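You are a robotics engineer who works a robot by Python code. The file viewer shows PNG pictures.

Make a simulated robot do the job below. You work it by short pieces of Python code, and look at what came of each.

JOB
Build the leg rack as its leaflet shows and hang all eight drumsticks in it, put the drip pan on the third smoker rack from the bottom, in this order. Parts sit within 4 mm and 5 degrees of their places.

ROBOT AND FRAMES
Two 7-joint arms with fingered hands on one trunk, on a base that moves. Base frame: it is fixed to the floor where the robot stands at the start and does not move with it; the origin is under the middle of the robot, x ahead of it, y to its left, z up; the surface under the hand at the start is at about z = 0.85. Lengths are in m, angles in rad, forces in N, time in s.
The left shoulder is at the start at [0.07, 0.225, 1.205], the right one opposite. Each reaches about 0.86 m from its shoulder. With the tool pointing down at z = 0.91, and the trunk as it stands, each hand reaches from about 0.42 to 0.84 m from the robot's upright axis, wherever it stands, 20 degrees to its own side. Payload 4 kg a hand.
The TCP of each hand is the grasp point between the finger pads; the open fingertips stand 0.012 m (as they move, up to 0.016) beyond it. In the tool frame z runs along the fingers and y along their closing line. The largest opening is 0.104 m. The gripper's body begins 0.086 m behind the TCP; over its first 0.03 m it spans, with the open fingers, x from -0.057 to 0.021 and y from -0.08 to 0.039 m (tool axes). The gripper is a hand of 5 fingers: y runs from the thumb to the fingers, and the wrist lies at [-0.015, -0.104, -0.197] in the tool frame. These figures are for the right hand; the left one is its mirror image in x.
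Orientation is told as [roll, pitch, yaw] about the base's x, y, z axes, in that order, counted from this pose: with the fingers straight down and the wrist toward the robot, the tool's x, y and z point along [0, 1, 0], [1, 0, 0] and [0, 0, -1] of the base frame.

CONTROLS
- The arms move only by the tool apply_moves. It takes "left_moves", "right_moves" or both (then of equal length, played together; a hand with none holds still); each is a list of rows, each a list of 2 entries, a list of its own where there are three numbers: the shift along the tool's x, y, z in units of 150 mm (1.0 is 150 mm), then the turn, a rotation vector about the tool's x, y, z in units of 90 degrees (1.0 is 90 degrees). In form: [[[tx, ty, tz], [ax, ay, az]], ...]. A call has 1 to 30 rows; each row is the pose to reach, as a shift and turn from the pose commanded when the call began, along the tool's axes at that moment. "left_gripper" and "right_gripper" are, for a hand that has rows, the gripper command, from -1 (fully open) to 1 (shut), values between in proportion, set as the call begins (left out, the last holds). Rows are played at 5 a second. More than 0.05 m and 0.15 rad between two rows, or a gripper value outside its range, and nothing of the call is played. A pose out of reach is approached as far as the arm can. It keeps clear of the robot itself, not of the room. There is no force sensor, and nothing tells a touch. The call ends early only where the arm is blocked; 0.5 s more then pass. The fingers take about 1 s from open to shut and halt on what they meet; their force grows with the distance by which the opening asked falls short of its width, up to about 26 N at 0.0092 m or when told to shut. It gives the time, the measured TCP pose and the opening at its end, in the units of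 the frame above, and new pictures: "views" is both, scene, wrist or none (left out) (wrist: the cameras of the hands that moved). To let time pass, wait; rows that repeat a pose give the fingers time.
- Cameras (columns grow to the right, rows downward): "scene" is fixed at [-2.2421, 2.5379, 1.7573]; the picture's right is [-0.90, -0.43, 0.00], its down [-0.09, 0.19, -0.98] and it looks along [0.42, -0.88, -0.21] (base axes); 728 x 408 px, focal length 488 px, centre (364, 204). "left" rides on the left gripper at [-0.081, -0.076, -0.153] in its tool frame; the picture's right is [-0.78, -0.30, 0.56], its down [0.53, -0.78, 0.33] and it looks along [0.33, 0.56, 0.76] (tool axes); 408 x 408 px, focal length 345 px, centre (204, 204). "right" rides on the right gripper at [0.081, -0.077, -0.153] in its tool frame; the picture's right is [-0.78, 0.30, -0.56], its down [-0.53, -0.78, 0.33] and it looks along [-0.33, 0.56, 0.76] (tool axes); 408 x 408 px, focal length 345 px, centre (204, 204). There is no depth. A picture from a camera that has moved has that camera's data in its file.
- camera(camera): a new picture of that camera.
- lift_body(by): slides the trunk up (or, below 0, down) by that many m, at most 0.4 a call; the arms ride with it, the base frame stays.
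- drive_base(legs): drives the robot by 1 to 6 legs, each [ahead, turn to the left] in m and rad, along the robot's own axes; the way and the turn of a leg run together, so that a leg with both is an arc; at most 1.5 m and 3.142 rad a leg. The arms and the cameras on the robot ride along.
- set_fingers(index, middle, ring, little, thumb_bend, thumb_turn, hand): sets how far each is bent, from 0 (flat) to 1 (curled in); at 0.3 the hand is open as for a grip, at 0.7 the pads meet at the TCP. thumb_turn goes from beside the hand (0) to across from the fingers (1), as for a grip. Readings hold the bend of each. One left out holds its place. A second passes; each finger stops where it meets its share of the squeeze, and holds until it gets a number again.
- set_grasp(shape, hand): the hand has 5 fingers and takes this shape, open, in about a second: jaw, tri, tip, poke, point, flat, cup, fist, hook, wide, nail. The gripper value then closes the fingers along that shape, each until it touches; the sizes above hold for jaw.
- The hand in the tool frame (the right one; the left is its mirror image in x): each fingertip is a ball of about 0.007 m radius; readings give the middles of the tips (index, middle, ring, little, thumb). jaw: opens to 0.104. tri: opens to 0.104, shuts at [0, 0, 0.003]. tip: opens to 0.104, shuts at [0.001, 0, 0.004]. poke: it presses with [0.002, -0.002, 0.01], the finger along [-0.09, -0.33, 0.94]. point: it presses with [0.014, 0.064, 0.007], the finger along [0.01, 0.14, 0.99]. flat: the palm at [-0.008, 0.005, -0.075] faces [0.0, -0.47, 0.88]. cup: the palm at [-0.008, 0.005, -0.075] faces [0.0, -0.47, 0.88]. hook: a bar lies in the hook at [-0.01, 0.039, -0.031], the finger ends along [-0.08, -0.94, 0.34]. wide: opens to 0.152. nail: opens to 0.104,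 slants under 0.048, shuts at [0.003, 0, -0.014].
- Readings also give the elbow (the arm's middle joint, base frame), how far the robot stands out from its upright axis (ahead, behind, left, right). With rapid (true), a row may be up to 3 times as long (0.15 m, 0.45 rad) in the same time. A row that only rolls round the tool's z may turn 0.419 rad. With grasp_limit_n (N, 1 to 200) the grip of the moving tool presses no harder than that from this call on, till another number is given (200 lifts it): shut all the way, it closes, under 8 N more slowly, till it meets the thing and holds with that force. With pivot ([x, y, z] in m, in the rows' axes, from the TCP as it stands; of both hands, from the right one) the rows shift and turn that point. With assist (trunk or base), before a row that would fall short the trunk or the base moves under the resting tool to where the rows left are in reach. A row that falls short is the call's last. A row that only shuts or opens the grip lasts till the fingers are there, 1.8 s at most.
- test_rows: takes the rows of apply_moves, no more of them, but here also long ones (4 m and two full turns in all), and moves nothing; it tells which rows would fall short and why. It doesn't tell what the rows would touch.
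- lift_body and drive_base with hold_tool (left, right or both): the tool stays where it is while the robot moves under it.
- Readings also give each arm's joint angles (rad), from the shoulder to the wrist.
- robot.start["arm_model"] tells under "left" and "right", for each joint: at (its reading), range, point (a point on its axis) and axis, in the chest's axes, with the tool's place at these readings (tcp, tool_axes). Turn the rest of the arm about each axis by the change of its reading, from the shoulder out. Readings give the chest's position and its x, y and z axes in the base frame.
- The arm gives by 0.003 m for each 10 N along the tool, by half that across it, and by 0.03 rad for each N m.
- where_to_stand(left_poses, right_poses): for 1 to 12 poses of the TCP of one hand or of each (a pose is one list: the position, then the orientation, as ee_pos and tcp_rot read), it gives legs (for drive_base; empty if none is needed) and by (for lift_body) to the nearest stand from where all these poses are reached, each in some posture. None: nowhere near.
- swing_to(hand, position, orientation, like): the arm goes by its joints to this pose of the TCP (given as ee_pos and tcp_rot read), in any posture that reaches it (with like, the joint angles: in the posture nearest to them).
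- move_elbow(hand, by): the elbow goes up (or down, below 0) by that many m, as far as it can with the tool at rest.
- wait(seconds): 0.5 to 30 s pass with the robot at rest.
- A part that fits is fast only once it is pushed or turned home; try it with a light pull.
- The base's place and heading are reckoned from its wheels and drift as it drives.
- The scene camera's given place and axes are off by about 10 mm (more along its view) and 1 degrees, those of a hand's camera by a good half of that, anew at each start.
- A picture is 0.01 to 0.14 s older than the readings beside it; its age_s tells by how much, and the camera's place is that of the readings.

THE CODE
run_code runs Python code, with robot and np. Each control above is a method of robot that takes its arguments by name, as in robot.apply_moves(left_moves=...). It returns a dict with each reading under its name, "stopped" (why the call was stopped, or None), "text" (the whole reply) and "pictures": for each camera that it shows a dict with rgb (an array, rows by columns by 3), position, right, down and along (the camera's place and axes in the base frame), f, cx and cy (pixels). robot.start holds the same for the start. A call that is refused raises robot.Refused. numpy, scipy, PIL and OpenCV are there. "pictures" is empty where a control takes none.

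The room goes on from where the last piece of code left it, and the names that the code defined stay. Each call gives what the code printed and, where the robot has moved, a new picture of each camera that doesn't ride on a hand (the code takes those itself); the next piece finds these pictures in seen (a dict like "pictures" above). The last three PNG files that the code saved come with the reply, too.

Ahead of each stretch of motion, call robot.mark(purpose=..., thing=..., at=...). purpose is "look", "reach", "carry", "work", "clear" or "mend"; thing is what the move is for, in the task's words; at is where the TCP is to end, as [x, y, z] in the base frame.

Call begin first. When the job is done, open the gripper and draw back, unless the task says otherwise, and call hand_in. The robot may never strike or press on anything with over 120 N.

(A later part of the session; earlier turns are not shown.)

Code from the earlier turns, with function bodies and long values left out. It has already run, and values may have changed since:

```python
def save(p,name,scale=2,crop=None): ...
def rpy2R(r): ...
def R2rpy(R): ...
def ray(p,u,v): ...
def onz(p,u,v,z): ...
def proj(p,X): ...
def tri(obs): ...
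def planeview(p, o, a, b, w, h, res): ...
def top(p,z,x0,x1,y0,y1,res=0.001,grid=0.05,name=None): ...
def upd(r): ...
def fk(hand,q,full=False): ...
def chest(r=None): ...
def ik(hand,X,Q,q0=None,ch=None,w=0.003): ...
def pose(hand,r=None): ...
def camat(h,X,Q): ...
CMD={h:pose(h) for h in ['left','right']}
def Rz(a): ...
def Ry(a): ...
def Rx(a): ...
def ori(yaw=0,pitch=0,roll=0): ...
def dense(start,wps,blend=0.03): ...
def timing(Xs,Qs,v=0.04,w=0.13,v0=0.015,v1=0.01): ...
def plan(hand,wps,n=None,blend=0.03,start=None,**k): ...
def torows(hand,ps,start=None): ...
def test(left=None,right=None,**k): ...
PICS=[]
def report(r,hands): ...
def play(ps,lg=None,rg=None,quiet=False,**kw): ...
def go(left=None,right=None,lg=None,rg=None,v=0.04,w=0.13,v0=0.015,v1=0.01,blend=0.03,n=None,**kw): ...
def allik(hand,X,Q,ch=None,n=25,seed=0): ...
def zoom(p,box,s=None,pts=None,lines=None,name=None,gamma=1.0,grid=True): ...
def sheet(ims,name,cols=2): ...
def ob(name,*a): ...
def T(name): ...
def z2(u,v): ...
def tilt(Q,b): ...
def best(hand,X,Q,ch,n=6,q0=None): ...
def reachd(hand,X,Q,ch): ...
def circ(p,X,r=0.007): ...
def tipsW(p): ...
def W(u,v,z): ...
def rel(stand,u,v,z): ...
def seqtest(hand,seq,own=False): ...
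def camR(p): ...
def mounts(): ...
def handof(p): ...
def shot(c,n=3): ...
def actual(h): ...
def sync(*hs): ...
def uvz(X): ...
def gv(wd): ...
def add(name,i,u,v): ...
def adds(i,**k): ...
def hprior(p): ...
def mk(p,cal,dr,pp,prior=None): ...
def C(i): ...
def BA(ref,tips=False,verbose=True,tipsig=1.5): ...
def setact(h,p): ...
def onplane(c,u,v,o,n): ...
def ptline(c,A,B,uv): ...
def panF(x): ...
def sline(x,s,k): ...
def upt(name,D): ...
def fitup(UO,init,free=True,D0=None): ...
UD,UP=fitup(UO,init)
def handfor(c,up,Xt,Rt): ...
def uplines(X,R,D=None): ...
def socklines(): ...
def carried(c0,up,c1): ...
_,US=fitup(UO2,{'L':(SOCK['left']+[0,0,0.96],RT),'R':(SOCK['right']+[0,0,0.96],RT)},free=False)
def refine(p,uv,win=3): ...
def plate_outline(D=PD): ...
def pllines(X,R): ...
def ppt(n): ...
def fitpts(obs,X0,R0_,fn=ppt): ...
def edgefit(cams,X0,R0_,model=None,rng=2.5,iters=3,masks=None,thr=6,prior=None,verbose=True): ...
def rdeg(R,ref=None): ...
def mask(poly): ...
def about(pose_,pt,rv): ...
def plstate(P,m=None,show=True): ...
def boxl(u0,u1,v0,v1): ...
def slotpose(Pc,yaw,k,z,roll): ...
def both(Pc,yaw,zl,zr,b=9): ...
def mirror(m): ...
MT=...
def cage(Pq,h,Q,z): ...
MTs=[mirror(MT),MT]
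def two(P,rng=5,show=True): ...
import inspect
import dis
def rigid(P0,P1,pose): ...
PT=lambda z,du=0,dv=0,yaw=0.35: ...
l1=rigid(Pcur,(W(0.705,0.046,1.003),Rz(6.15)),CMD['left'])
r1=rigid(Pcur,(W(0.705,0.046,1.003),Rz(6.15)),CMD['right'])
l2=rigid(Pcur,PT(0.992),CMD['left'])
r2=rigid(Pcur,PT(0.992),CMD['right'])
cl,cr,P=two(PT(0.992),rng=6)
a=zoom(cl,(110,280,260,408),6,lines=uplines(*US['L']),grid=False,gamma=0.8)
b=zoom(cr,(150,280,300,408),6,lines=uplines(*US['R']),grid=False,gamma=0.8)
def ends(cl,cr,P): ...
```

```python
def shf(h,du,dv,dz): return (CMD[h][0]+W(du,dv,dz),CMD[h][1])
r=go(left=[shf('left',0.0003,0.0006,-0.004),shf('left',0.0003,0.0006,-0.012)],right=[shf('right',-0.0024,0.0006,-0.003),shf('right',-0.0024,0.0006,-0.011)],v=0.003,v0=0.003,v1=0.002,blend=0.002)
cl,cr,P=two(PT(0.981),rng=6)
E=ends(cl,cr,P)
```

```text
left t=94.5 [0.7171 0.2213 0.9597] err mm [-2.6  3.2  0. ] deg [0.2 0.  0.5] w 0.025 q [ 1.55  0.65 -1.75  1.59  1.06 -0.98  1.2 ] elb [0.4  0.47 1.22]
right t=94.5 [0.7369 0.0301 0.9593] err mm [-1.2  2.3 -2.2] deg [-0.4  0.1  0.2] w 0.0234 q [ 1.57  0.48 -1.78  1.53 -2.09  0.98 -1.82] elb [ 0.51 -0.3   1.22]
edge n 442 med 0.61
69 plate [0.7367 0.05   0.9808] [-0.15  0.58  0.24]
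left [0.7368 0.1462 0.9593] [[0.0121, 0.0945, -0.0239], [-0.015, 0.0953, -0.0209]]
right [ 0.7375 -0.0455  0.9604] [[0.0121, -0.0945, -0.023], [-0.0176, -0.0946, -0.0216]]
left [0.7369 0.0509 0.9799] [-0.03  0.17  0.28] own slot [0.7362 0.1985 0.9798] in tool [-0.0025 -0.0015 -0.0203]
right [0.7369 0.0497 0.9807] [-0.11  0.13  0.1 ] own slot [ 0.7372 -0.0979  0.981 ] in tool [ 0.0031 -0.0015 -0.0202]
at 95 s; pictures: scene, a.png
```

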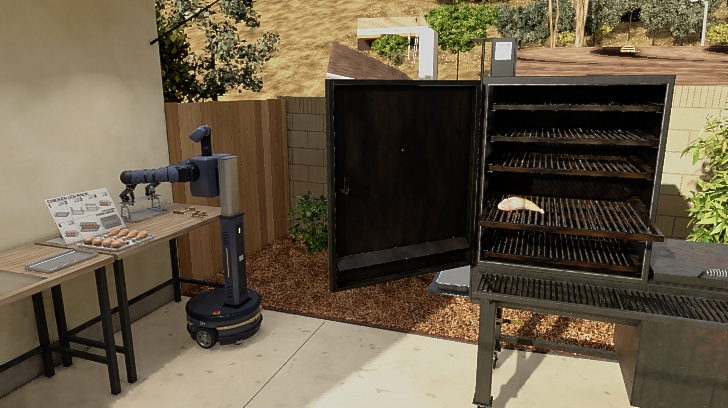

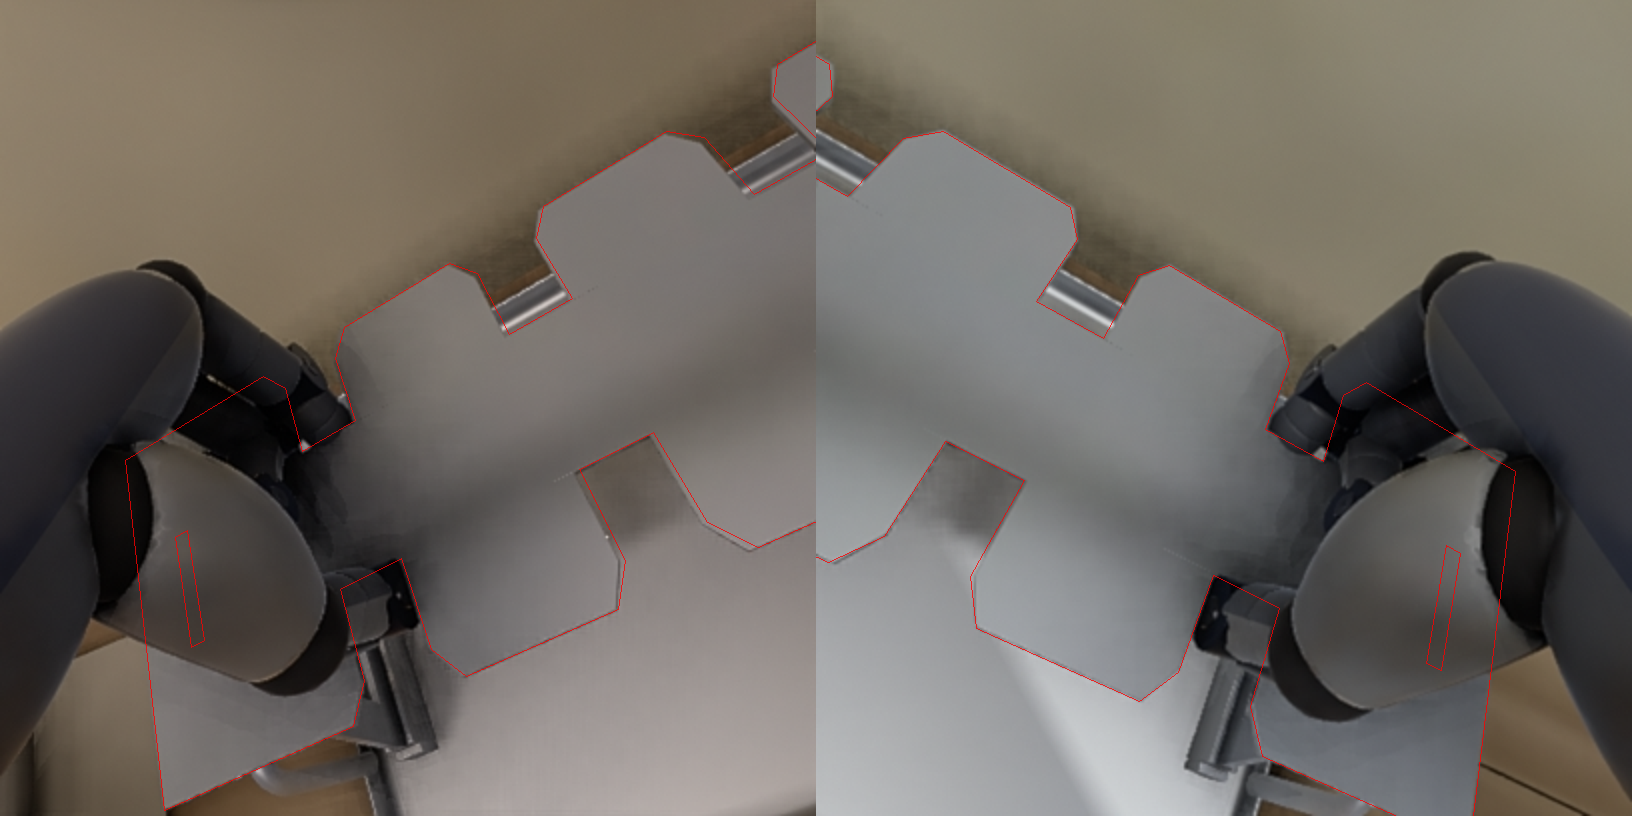

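```python
r=go(left=[shf('left',0.0003,0,-0.0145)],right=[shf('right',0.0008,0,-0.0145)],v=0.004,v0=0.003,v1=0.003)
cl,cr,P=two(PT(0.966),rng=6)
E=ends(cl,cr,P)
```

```text
left t=95.5 [0.7185 0.22   0.9496] err mm [-1.5  1.9  4.4] deg [ 0.3 -0.2  0.5] w 0.025 q [ 1.53  0.64 -1.75  1.58  1.03 -0.96  1.21] elb [0.4  0.46 1.21]
right t=95.5 [0.7386 0.029  0.9499] err mm [-0.3  1.1  2.9] deg [-0.5 -0.3  0.2] w 0.023 q [ 1.56  0.48 -1.79  1.52 -2.11  0.96 -1.82] elb [ 0.51 -0.3   1.22]
edge n 478 med 0.47
71 plate [0.7375 0.0487 0.9706] [-0.11  0.07  0.03]
left [0.738  0.1448 0.9493] [[0.012, 0.0945, -0.0238], [-0.0151, 0.0952, -0.0207]]
right [ 0.7381 -0.0468  0.95  ] [[0.0121, -0.0944, -0.0231], [-0.0177, -0.0946, -0.0217]]
left [0.7379 0.0494 0.97  ] [-0.06 -0.18  0.2 ] own slot [0.7374 0.197  0.9699] in tool [-0.0027 -0.0014 -0.0204]
right [0.7374 0.0484 0.9703] [-0.17 -0.2   0.09] own slot [ 0.7377 -0.0992  0.9707] in tool [ 0.0031 -0.0015 -0.0203]
at 96 s; pictures: scene, a.png
```

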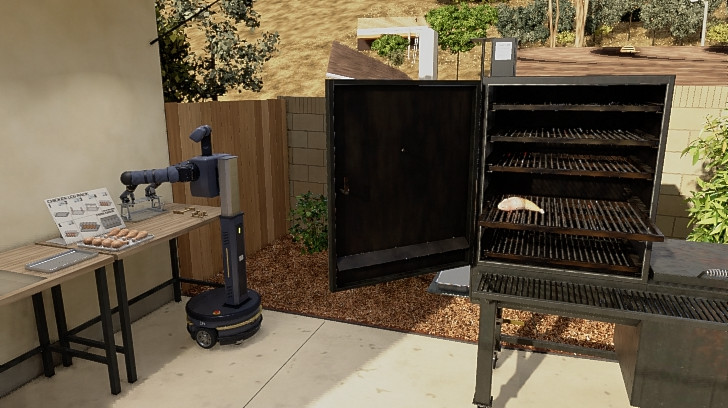

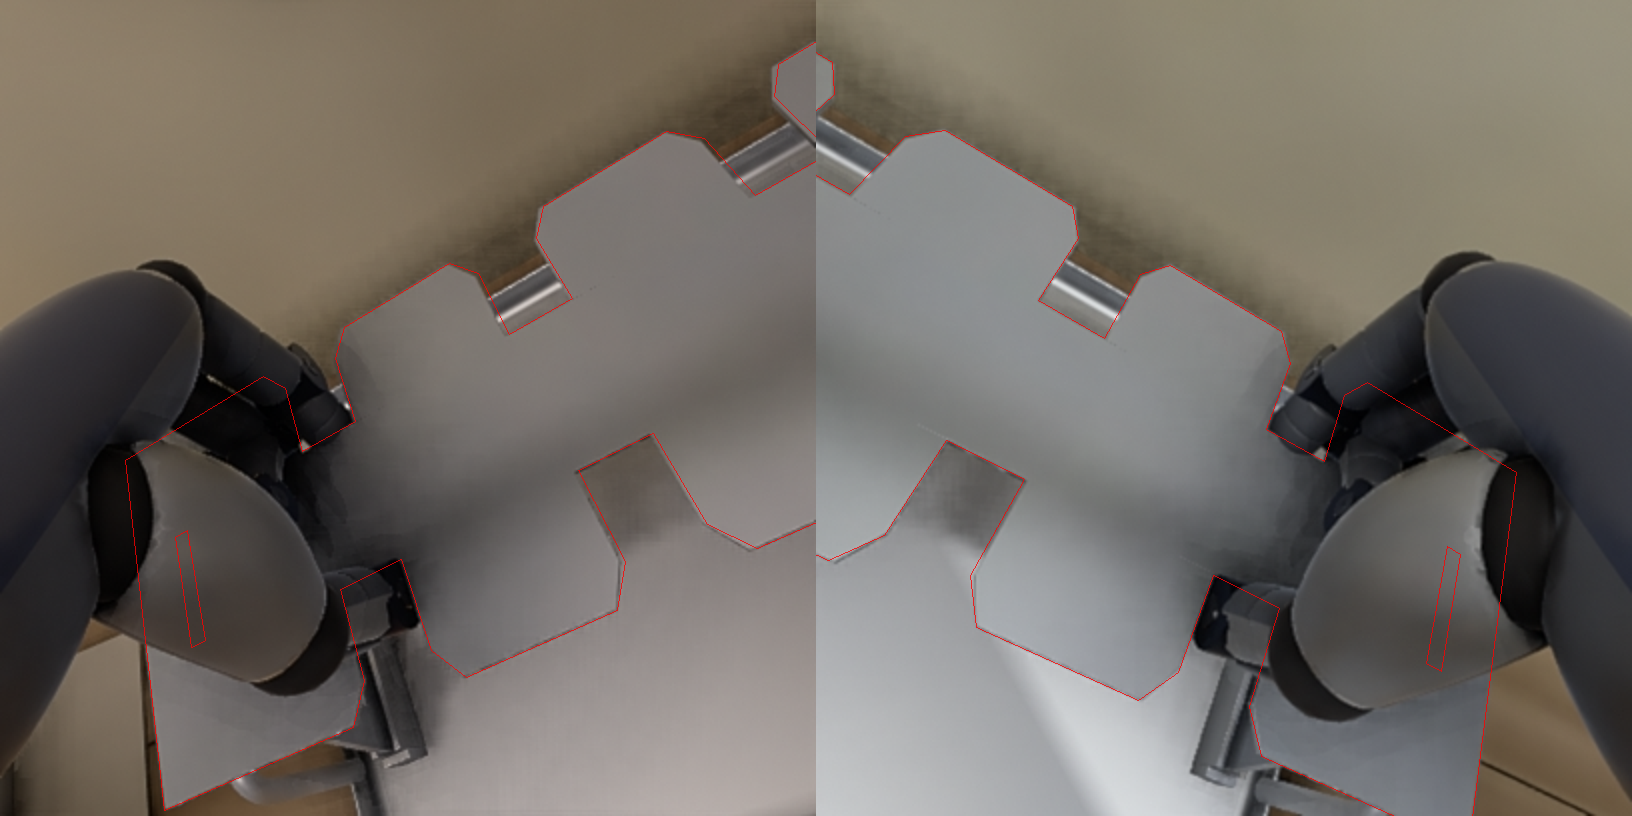

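```python
robot.mark(purpose='work',thing='top plate',at=[float(x) for x in CMD['left'][0]+W(0,0,-0.003)])
r=go(left=[shf('left',0,0,-0.007)],right=[shf('right',0,0,-0.0085)],v=0.003,v0=0.003,v1=0.003)
cl,cr,P=two(PT(0.966,0,-0.001),rng=6)
E=ends(cl,cr,P)
print(r['left_bend'],r['right_bend'])
```

```text
left t=96.6 [0.7185 0.2213 0.9453] err mm [-1.5  3.2  7.1] deg [ 1.1 -0.5  0.2] w 0.0251 q [ 1.52  0.63 -1.77  1.56  1.   -0.94  1.22] elb [0.4  0.46 1.21]
right t=96.6 [0.738  0.0306 0.9478] err mm [-0.9  2.7  9.3] deg [-1.4 -0.7  0.6] w 0.0245 q [ 1.54  0.46 -1.8   1.5  -2.14  0.96 -1.81] elb [ 0.51 -0.29  1.22]
edge n 512 med 0.45
73 plate [0.7372 0.051  0.9681] [-0.69  0.01 -0.07]
left [0.7381 0.1457 0.9456] [[0.0121, 0.0933, -0.024], [-0.015, 0.094, -0.021]]
right [ 0.7379 -0.0452  0.9482] [[0.0111, -0.0937, -0.0232], [-0.0162, -0.0935, -0.021]]
left [0.7377 0.0513 0.9676] [-0.49 -0.19  0.12] own slot [0.7374 0.1988 0.9663] in tool [-0.0015 -0.0015 -0.021 ]
right [0.7369 0.0507 0.9682] [-0.59 -0.14  0.05] own slot [ 0.737  -0.0969  0.9697] in tool [ 0.0035 -0.0018 -0.0207]
[0.7, 1.0, 1.0, 1.0, 0.6, 1.0] [0.69, 1.0, 1.0, 1.0, 0.59, 1.0]
at 97 s; pictures: scene, a.png
```

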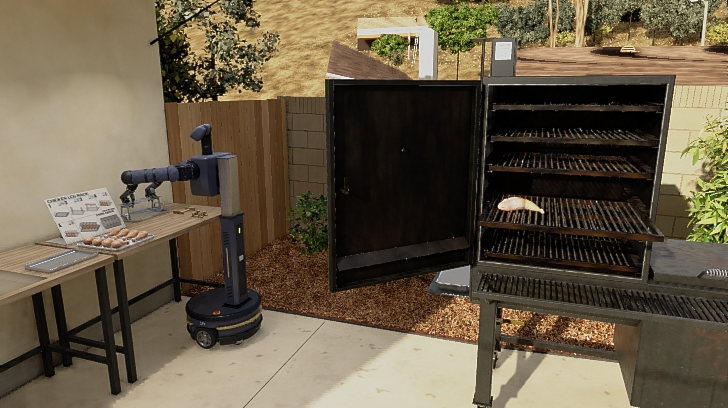

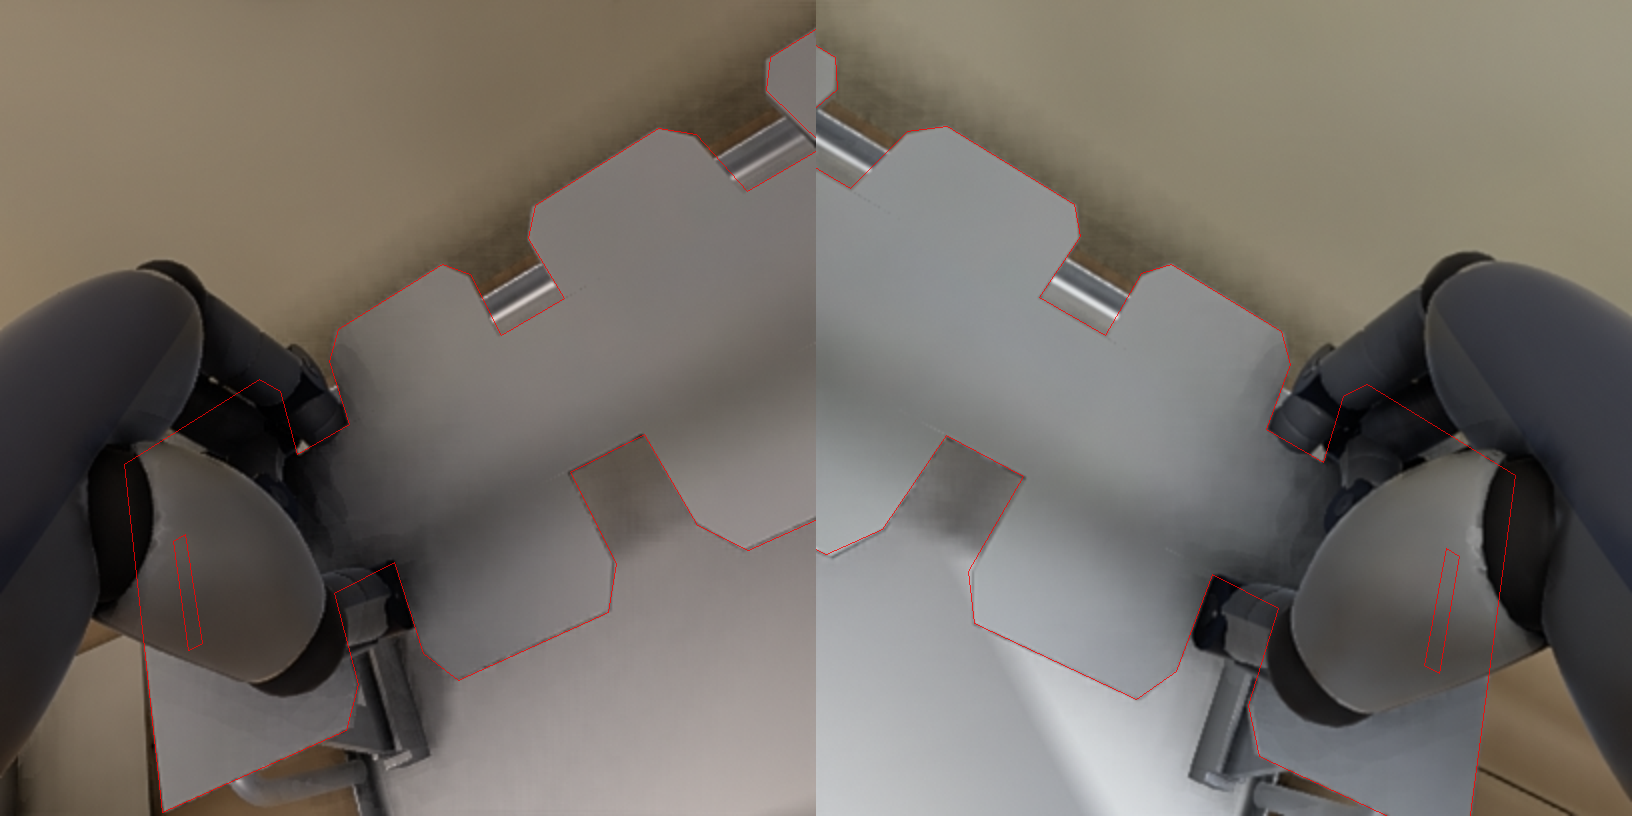

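```python
robot.mark(purpose='clear',thing='top plate',at=[float(x) for x in W(0.738,0.155,0.995)])
l0=shf('left',0.0,-0.0005,0.0085);r0=shf('right',0.0,0,0.011)
r=play({'left':[shf('left',0,0,0.005),l0,l0],'right':[shf('right',0,0,0.007),r0,r0]},lg=gv(0.066),rg=gv(0.066))
l1=shf('left',0,0.002,0.03);r1=shf('right',0,-0.002,0.03)
l2=shf('left',0,0.008,0.05);r2=shf('right',0,-0.008,0.05)
r=go(left=[l1,l2],right=[r1,r2],v=0.012,v0=0.005,v1=0.008,blend=0.005)
cl,cr,P=two(PT(0.966,0,0),rng=6)
E=ends(cl,cr,P)
```

```text
left t=98.3 [0.7204 0.2206 0.9469] err mm [0.4 3.  0.2] deg [0.  0.1 0.4] w 0.0658 q [ 1.52  0.64 -1.76  1.56  1.03 -0.94  1.21] elb [0.4  0.46 1.21]
right t=98.3 [0.7377 0.0312 0.9501] err mm [-1.2  3.3  0.6] deg [-0.4 -0.1  0.3] w 0.0654 q [ 1.54  0.47 -1.79  1.52 -2.12  0.96 -1.81] elb [ 0.51 -0.3   1.22]
left t=99.8 [0.7182 0.2267 0.9977] err mm [-1.   1.1  1. ] deg [0.  0.1 0.4] w 0.0656 q [ 1.59  0.68 -1.71  1.6   1.11 -1.02  1.15] elb [0.4  0.47 1.23]
right t=99.8 [0.7387 0.0241 0.9983] err mm [-1.   4.1 -1.2] deg [-0.2  0.1  0.2] w 0.0639 q [ 1.62  0.51 -1.75  1.56 -2.03  1.02 -1.87] elb [ 0.51 -0.31  1.24]
edge n 454 med 0.42
75 plate [0.7383 0.0514 0.963 ] [-0.58 -1.31 -0.34]
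left [0.7386 0.152  0.9971] [[0.0395, 0.1013, 0.0279], [-0.0407, 0.0992, 0.0348]]
right [ 0.7377 -0.0529  0.998 ] [[0.0401, -0.1036, 0.0267], [-0.0402, -0.1054, 0.0339]]
left [0.7384 0.0506 0.9642] [0.21 0.55 0.18] own slot [0.738  0.1982 0.9648] in tool [-0.0013  0.0011  0.0331]
right [0.7379 0.0517 0.9634] [-0.66 -1.3  -0.2 ] own slot [ 0.7374 -0.0958  0.965 ] in tool [0.0034 0.0017 0.0346]
at 100 s; pictures: scene, a.png
```

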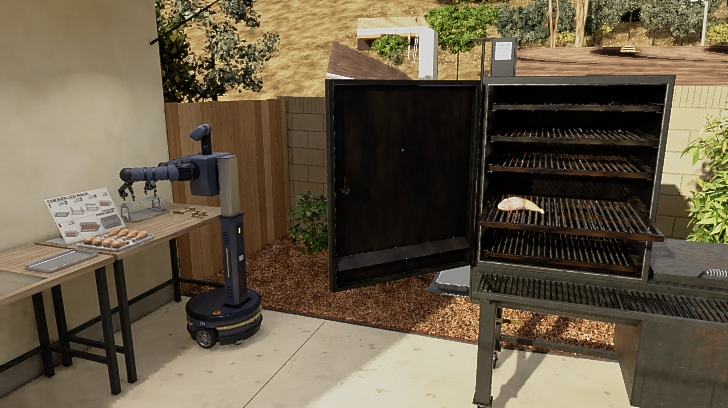

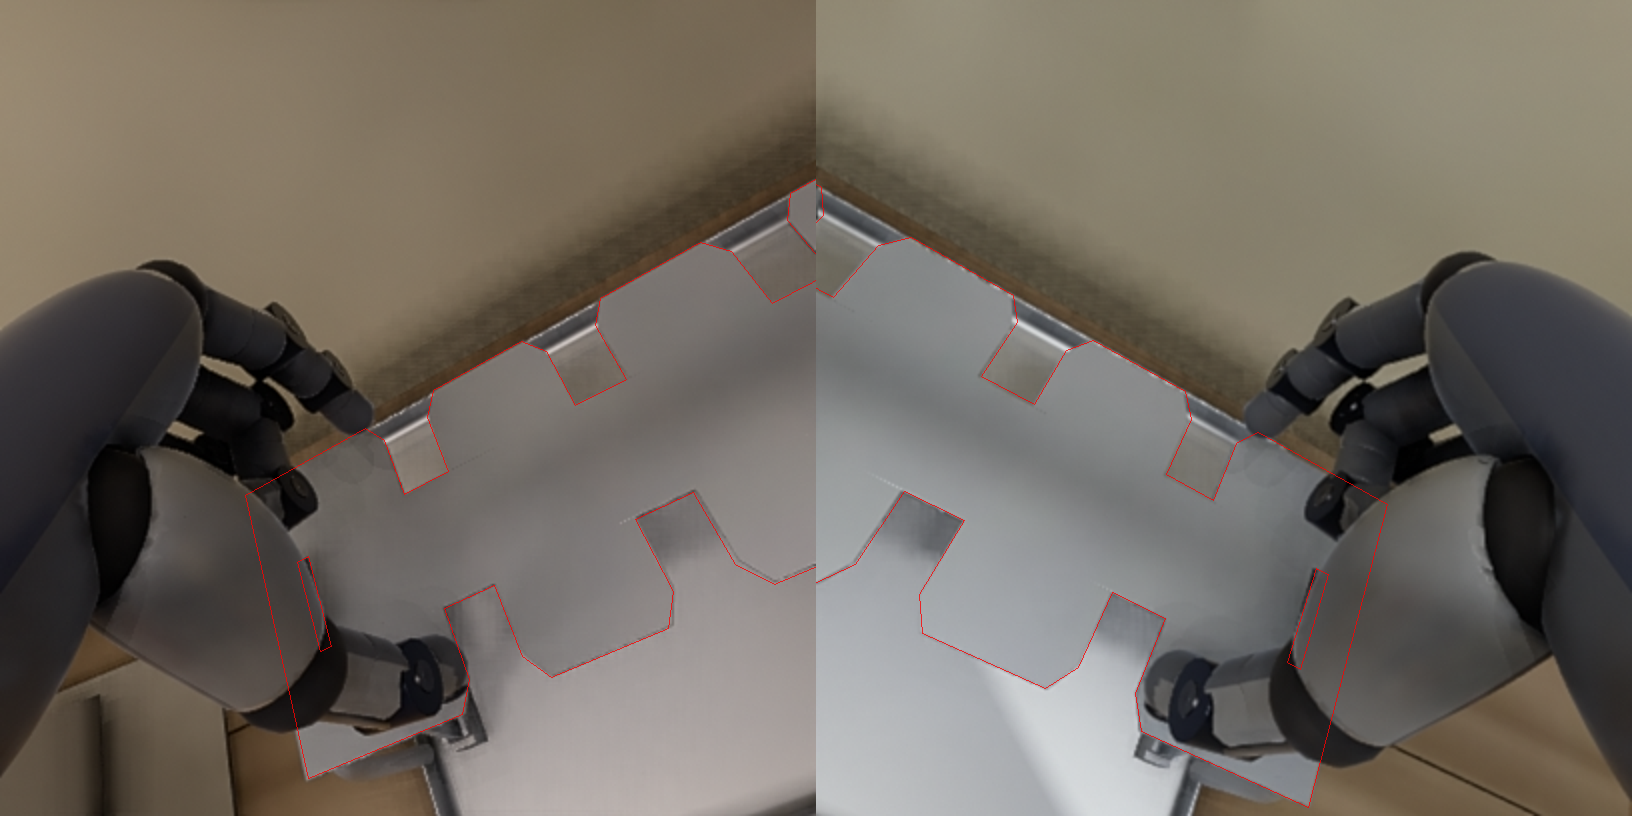

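```python
QL=CMD['left'][1];QR=CMD['right'][1]
pl=lambda z:(W(0.738,0.049+0.124,z),QL); pr=lambda z:(W(0.7385,0.048-0.124,z),QR)
robot.mark(purpose='work',thing='top plate',at=[float(x) for x in pl(0.9755)[0]])
ps={'left':[(W(0.738,0.157,0.996),QL),(W(0.738,0.164,0.994),QL),(W(0.738,0.170,0.990),QL),pl(0.985),pl(0.980),pl(0.976),pl(0.9725),pl(0.9695),pl(0.968)],
    'right':[(W(0.7385,-0.063,0.997),QR),(W(0.7385,-0.069,0.994),QR),(W(0.7385,-0.074,0.990),QR),pr(0.985),pr(0.980),pr(0.976),pr(0.9725),pr(0.9695),pr(0.968)]}
r=play(ps,lg=1,rg=1)
print(r['left_fingertips'][0],r['left_fingertips'][4],r['right_fingertips'][0],r['right_fingertips'][4])
cl,cr,P=two(PT(0.9645,0,0),rng=4)
E=ends(cl,cr,P)
```

```text
left t=102.1 [0.7168 0.2488 0.9764] err mm [0.1 2.1 8.4] deg [-0.  -1.   0.4] w 0.0119 q [ 1.54  0.72 -1.71  1.6   1.07 -0.96  1.13] elb [0.38 0.48 1.22]
right t=102.1 [0.7426 0.0015 0.976 ] err mm [0.2 2.5 8. ] deg [ 0.1 -1.1  0.2] w 0.0127 q [ 1.57  0.56 -1.77  1.56 -2.09  0.96 -1.87] elb [ 0.5  -0.32  1.23]
[-0.0016, 0.0137, 0.0046] [0.0, -0.0155, 0.0023] [0.0001, 0.0146, 0.005] [-0.0001, -0.0153, 0.0035]
edge n 476 med 0.59
77 plate [0.7364 0.0504 0.9648] [0.01 0.43 0.29]
left [0.7392 0.1739 0.9763] [[0.017, 0.1214, 0.0068], [-0.0122, 0.123, 0.0096]]
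right [ 0.7397 -0.0752  0.9757] [[0.0171, -0.1245, 0.0056], [-0.0128, -0.1251, 0.0078]]
left [0.7366 0.051  0.963 ] [-0.28 -1.07 -0.  ] own slot [0.7366 0.1986 0.9623] in tool [-0.025  -0.0026  0.0176]
right [0.7372 0.0498 0.9638] [ 0.03 -0.53 -0.09] own slot [ 0.737  -0.0978  0.9637] in tool [ 0.027  -0.0019  0.0169]
at 102 s; pictures: scene, a.png
```

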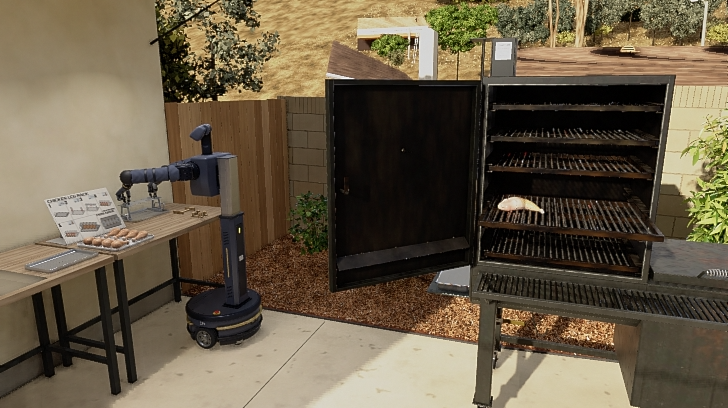

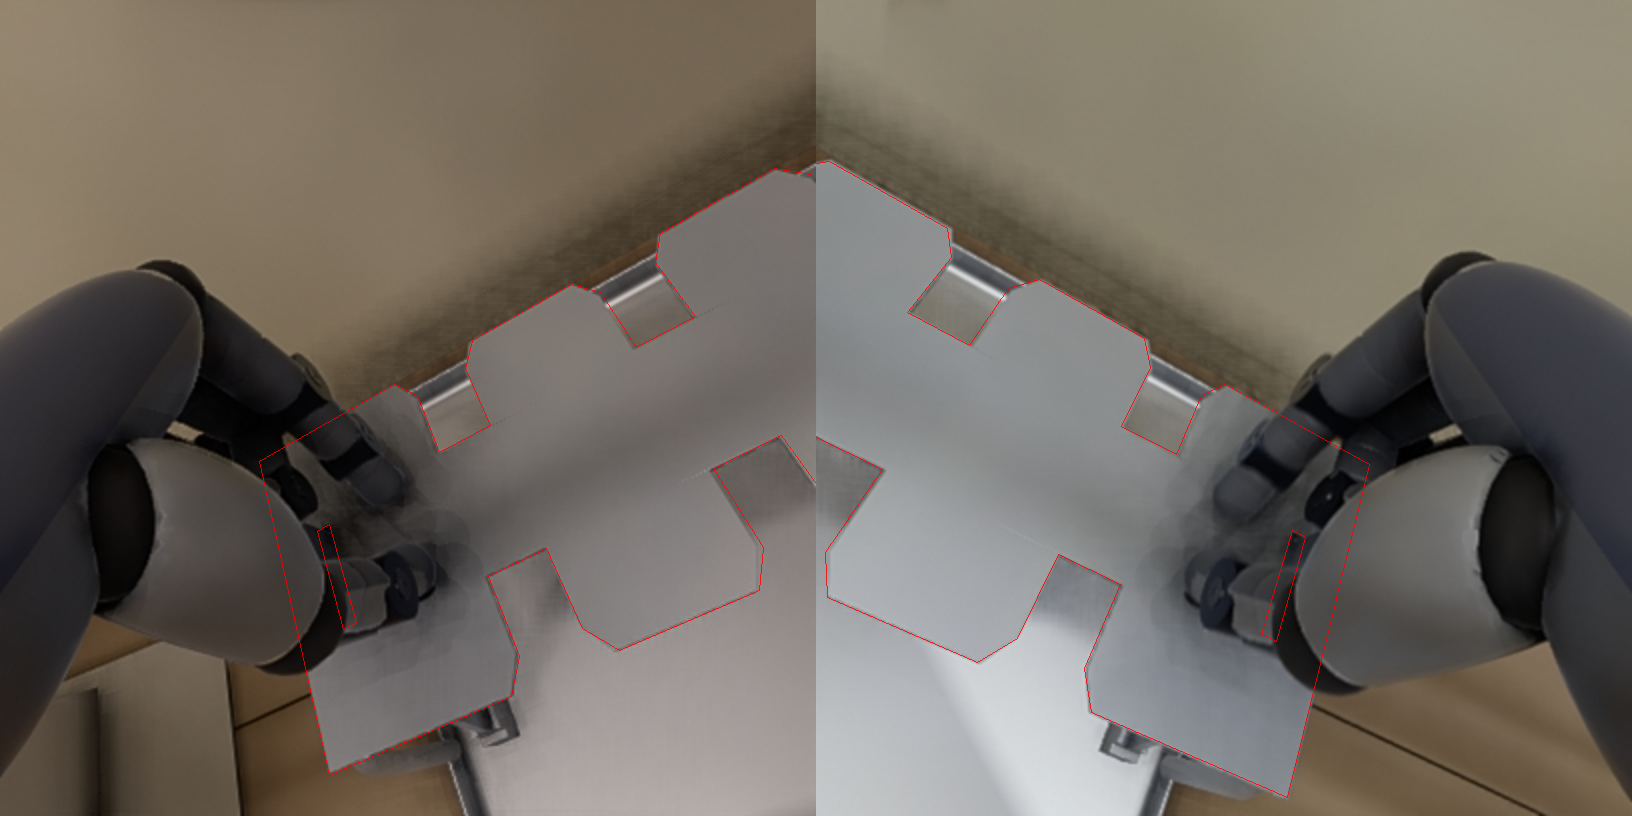

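```python
PLATE=(W(0.7372,0.0505,0.9638),Rz(5.8+0.1))
print(ori(5.8,30,0))
for yaw,pit,u,v,z in [(96,35,0.72,-0.25,0.98),(75,40,0.66,-0.24,0.98),(60,40,0.62,-0.22,0.98),(45,40,0.58,-0.2,0.98),(96,-35,0.72,-0.25,0.98),(60,-40,0.62,-0.22,0.98)]:
    Q=ori(yaw,pit,0)
    if Q[2,1]<0: continue
    pz=(W(u,v,z),Q)
    w=[(W(0.735,-0.085,1.01),CMD['right'][1]),(W(0.70,-0.17,1.02),ori(yaw/2,pit/2,0)),pz]
    t=test(right=w)
    print(yaw,pit,t['text'][:400] if isinstance(t,dict) else t)
print([(i,p['cam'] if 'cam' in p else None, np.round(uvz(C(i)['position']),2).tolist()) for i,p in (PICS.items() if isinstance(PICS,dict) else enumerate(PICS)) if p.get('cam')=='left'][:30])
```

```text
[[-0.1011  0.8616 -0.4974]
 [ 0.9949  0.0875 -0.0505]
 [ 0.     -0.5    -0.866 ]]
96 -35 right hand would fall short: row 3 (row 3: joint 7 at its end (1 is at the shoulder); short by 0.091 m and 0.89 rad; another posture of the arm reaches the last pose; with assist the robot looks for a place from which the rows are in reach)
60 -40 every row is in reach
[(0, 'left', [0.33, 0.36, 1.28]), (2, 'left', [0.28, 0.55, 1.3]), (5, 'left', [0.08, 0.58, 1.3]), (10, 'left', [0.22, -0.18, 1.2]), (12, 'left', [0.22, -0.17, 1.12]), (13, 'left', [0.23, -0.17, 1.12]), (14, 'left', [0.22, -0.17, 1.13]), (15, 'left', [0.42, 0.29, 1.21]), (21, 'left', [0.66, 0.3, 1.21]), (23, 'left', [0.66, 0.3, 1.14]), (25, 'left', [0.66, 0.3, 1.12]), (27, 'left', [0.66, 0.3, 1.11]), (29, 'left', [0.66, 0.3, 1.11]), (31, 'left', [0.61, 0.29, 1.2]), (52, 'left', [0.61, 0.29, 1.2]), (53, 'left', [0.38, -0.16, 1.06]), (55, 'left', [0.38, -0.16, 1.03]), (57, 'left', [0.38, -0.16, 1.03]), (59, 'left', [0.44, -0.12, 1.03]), (61, 'left', [0.43, -0.12, 1.03]), (63, 'left', [0.44, -0.12, 1.05]), (65, 'left', [0.57, 0.07, 1.15]), (67, 'left',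 [0.66, 0.08, 1.14]), (69, 'left', [0.66, 0.08, 1.13]), (71, 'left', [0.66, 0.08, 1.12]), (73, 'left', [0.66, 0.08, 1.11]), (75, 'left', [0.66, 0.09, 1.17]), (77, 'left', [0.66, 0.11, 1.14])]
at 102 s; pictures: scene
```

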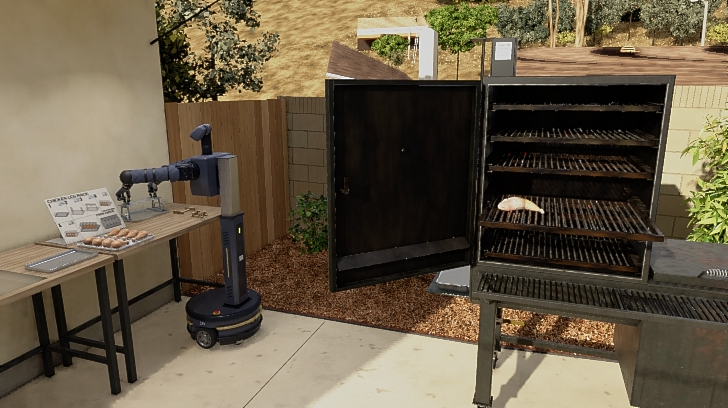

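```python
a=zoom(C(2),(0,0,408,408),2,grid=False);b=zoom(C(5),(0,0,408,408),2,grid=False)
sheet([a,b],'a.png',2)
for i in (2,5): print(uvz(C(i)['position']),uvz(C(i)['along']))
```

```text
[0.2758 0.5491 1.2958] [ 0.6574  0.4661 -0.5921]
[0.0811 0.5802 1.2953] [ 0.6047  0.5334 -0.5915]
at 102 s; pictures: a.png
```

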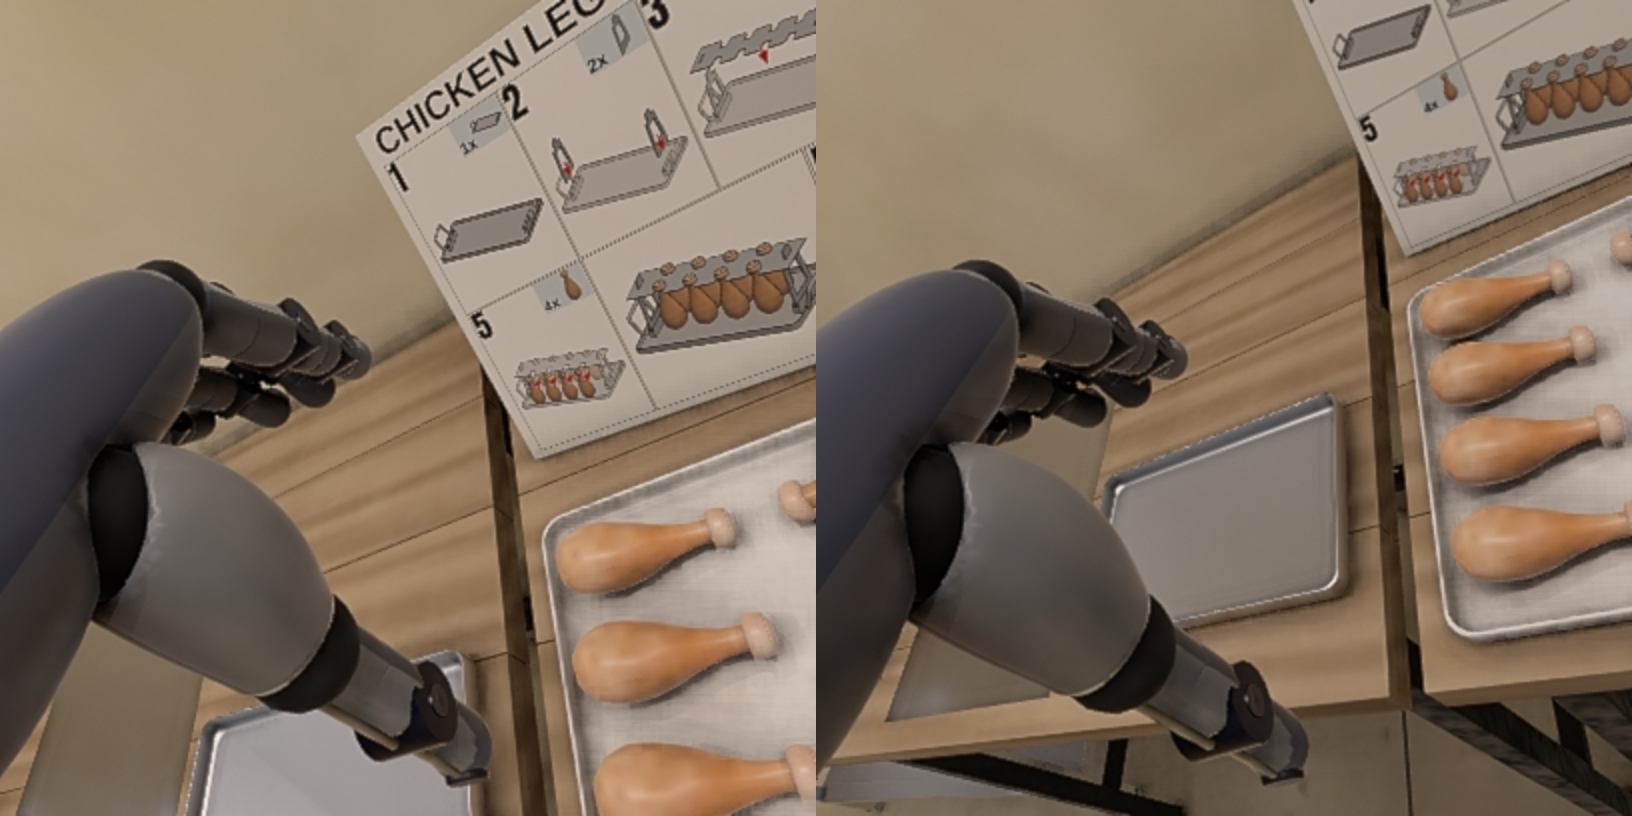

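```python
Q0=ori(5.8)
RPARK=(W(0.63,-0.22,0.985),ori(60,-40,0))
wl=[(W(0.733,0.174,1.015),CMD['left'][1]),(W(0.56,0.25,1.04),Q0),(W(0.515,0.45,1.02),Q0),(W(0.515,0.585,0.965),Q0)]
wr=[(W(0.737,-0.080,1.015),CMD['right'][1]),(W(0.70,-0.16,1.025),ori(30,-18,0)),RPARK]
print(test(left=wl,right=None)['text'][:300])
robot.mark(purpose='reach',thing='drumstick',at=[float(x) for x in W(0.517,0.592,0.875)])
r=go(left=wl,right=wr,lg=gv(0.05),rg=gv(0.04),v=0.04)
cl=C(shot('left'));cr=C(shot('right'))
sheet([zoom(cl,(0,0,408,408),2,grid=False),zoom(cr,(0,0,408,408),2,grid=False,lines=pllines(*PLATE))],'a.png',2)
print(cl['id'],cr['id'])
```

```text
Traceback (most recent call last):
  File "code96", line 5, in <module>
    print(test(left=wl,right=None)['text'][:300])
          ~~~~~~~~~~~~~~~~~~~~~~~~^^^^^^^^
TypeError: string indices must be integers, not 'str'
at 102 s; pictures: scene
```

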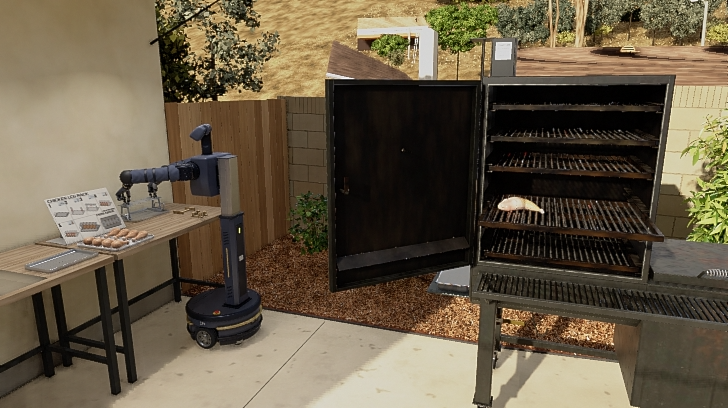

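```python
t1=test(left=wl);t2=test(right=wr);print(t1,t2)
if 'every row' in t1 and 'every row' in t2:
    robot.mark(purpose='reach',thing='drumstick',at=[float(x) for x in W(0.517,0.592,0.875)])
    r=go(left=wl,right=wr,lg=gv(0.05),rg=gv(0.04),v=0.04)
    cl=C(shot('left'));cr=C(shot('right'))
    sheet([zoom(cl,(0,0,408,408),2,grid=False),zoom(cr,(0,0,408,408),2,grid=False,lines=pllines(*PLATE))],'a.png',2)
    print(cl['id'],cr['id'])
```

```text
every row is in reach every row is in reach
left t=106.2 [0.4496 0.6355 0.9634] err mm [-3.6  1.5 -1.6] deg [0.1 0.2 0.2] w 0.0503 q [ 1.65  1.82 -1.84  1.75  1.58 -0.74 -0.1 ] elb [0.05 0.57 1.22]
right t=106.2 [ 0.6477 -0.1526  0.9858] err mm [-1.3  2.6  0.8] deg [-0.5 -0.1  0.1] w 0.0409 q [ 1.72  1.26 -2.28  1.83 -2.55 -0.46 -2.42] elb [ 0.35 -0.49  1.24]
79 80
at 106 s; pictures: scene, a.png
```

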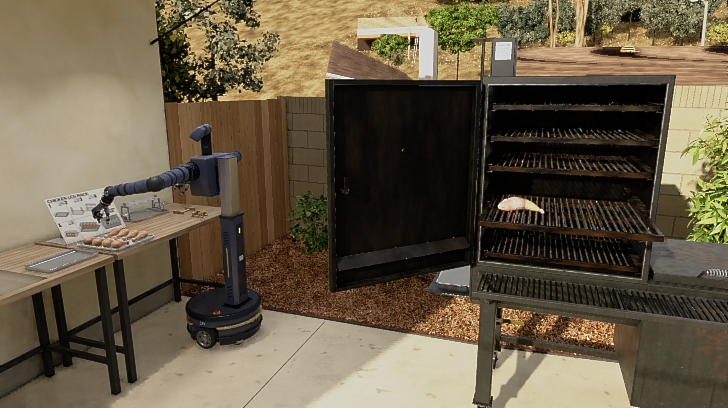

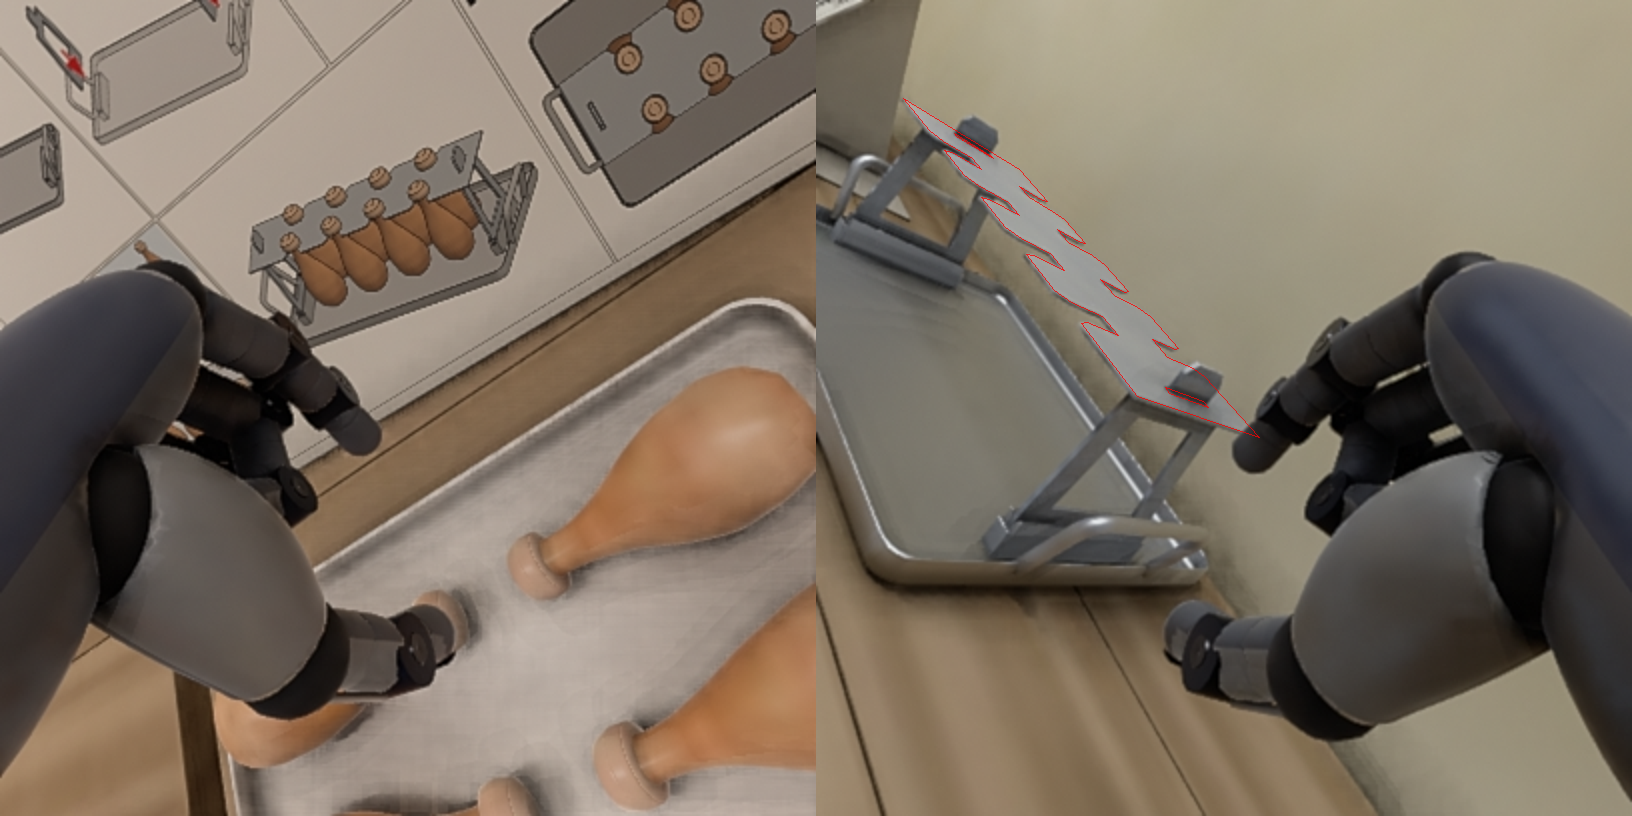

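```python
zoom(cl,(240,170,408,320),10,name='a.png',grid=True)
zoom(cl,(200,280,408,408),8,name='b.png',grid=True)
top(cl,0.868,0.40,0.62,0.42,0.72,res=0.0003,grid=0.02,name='c.png')
print(uvz(cl['position']))
```

```text
[0.4278 0.4993 1.1172]
at 106 s; pictures: a.png, b.png, c.png
```

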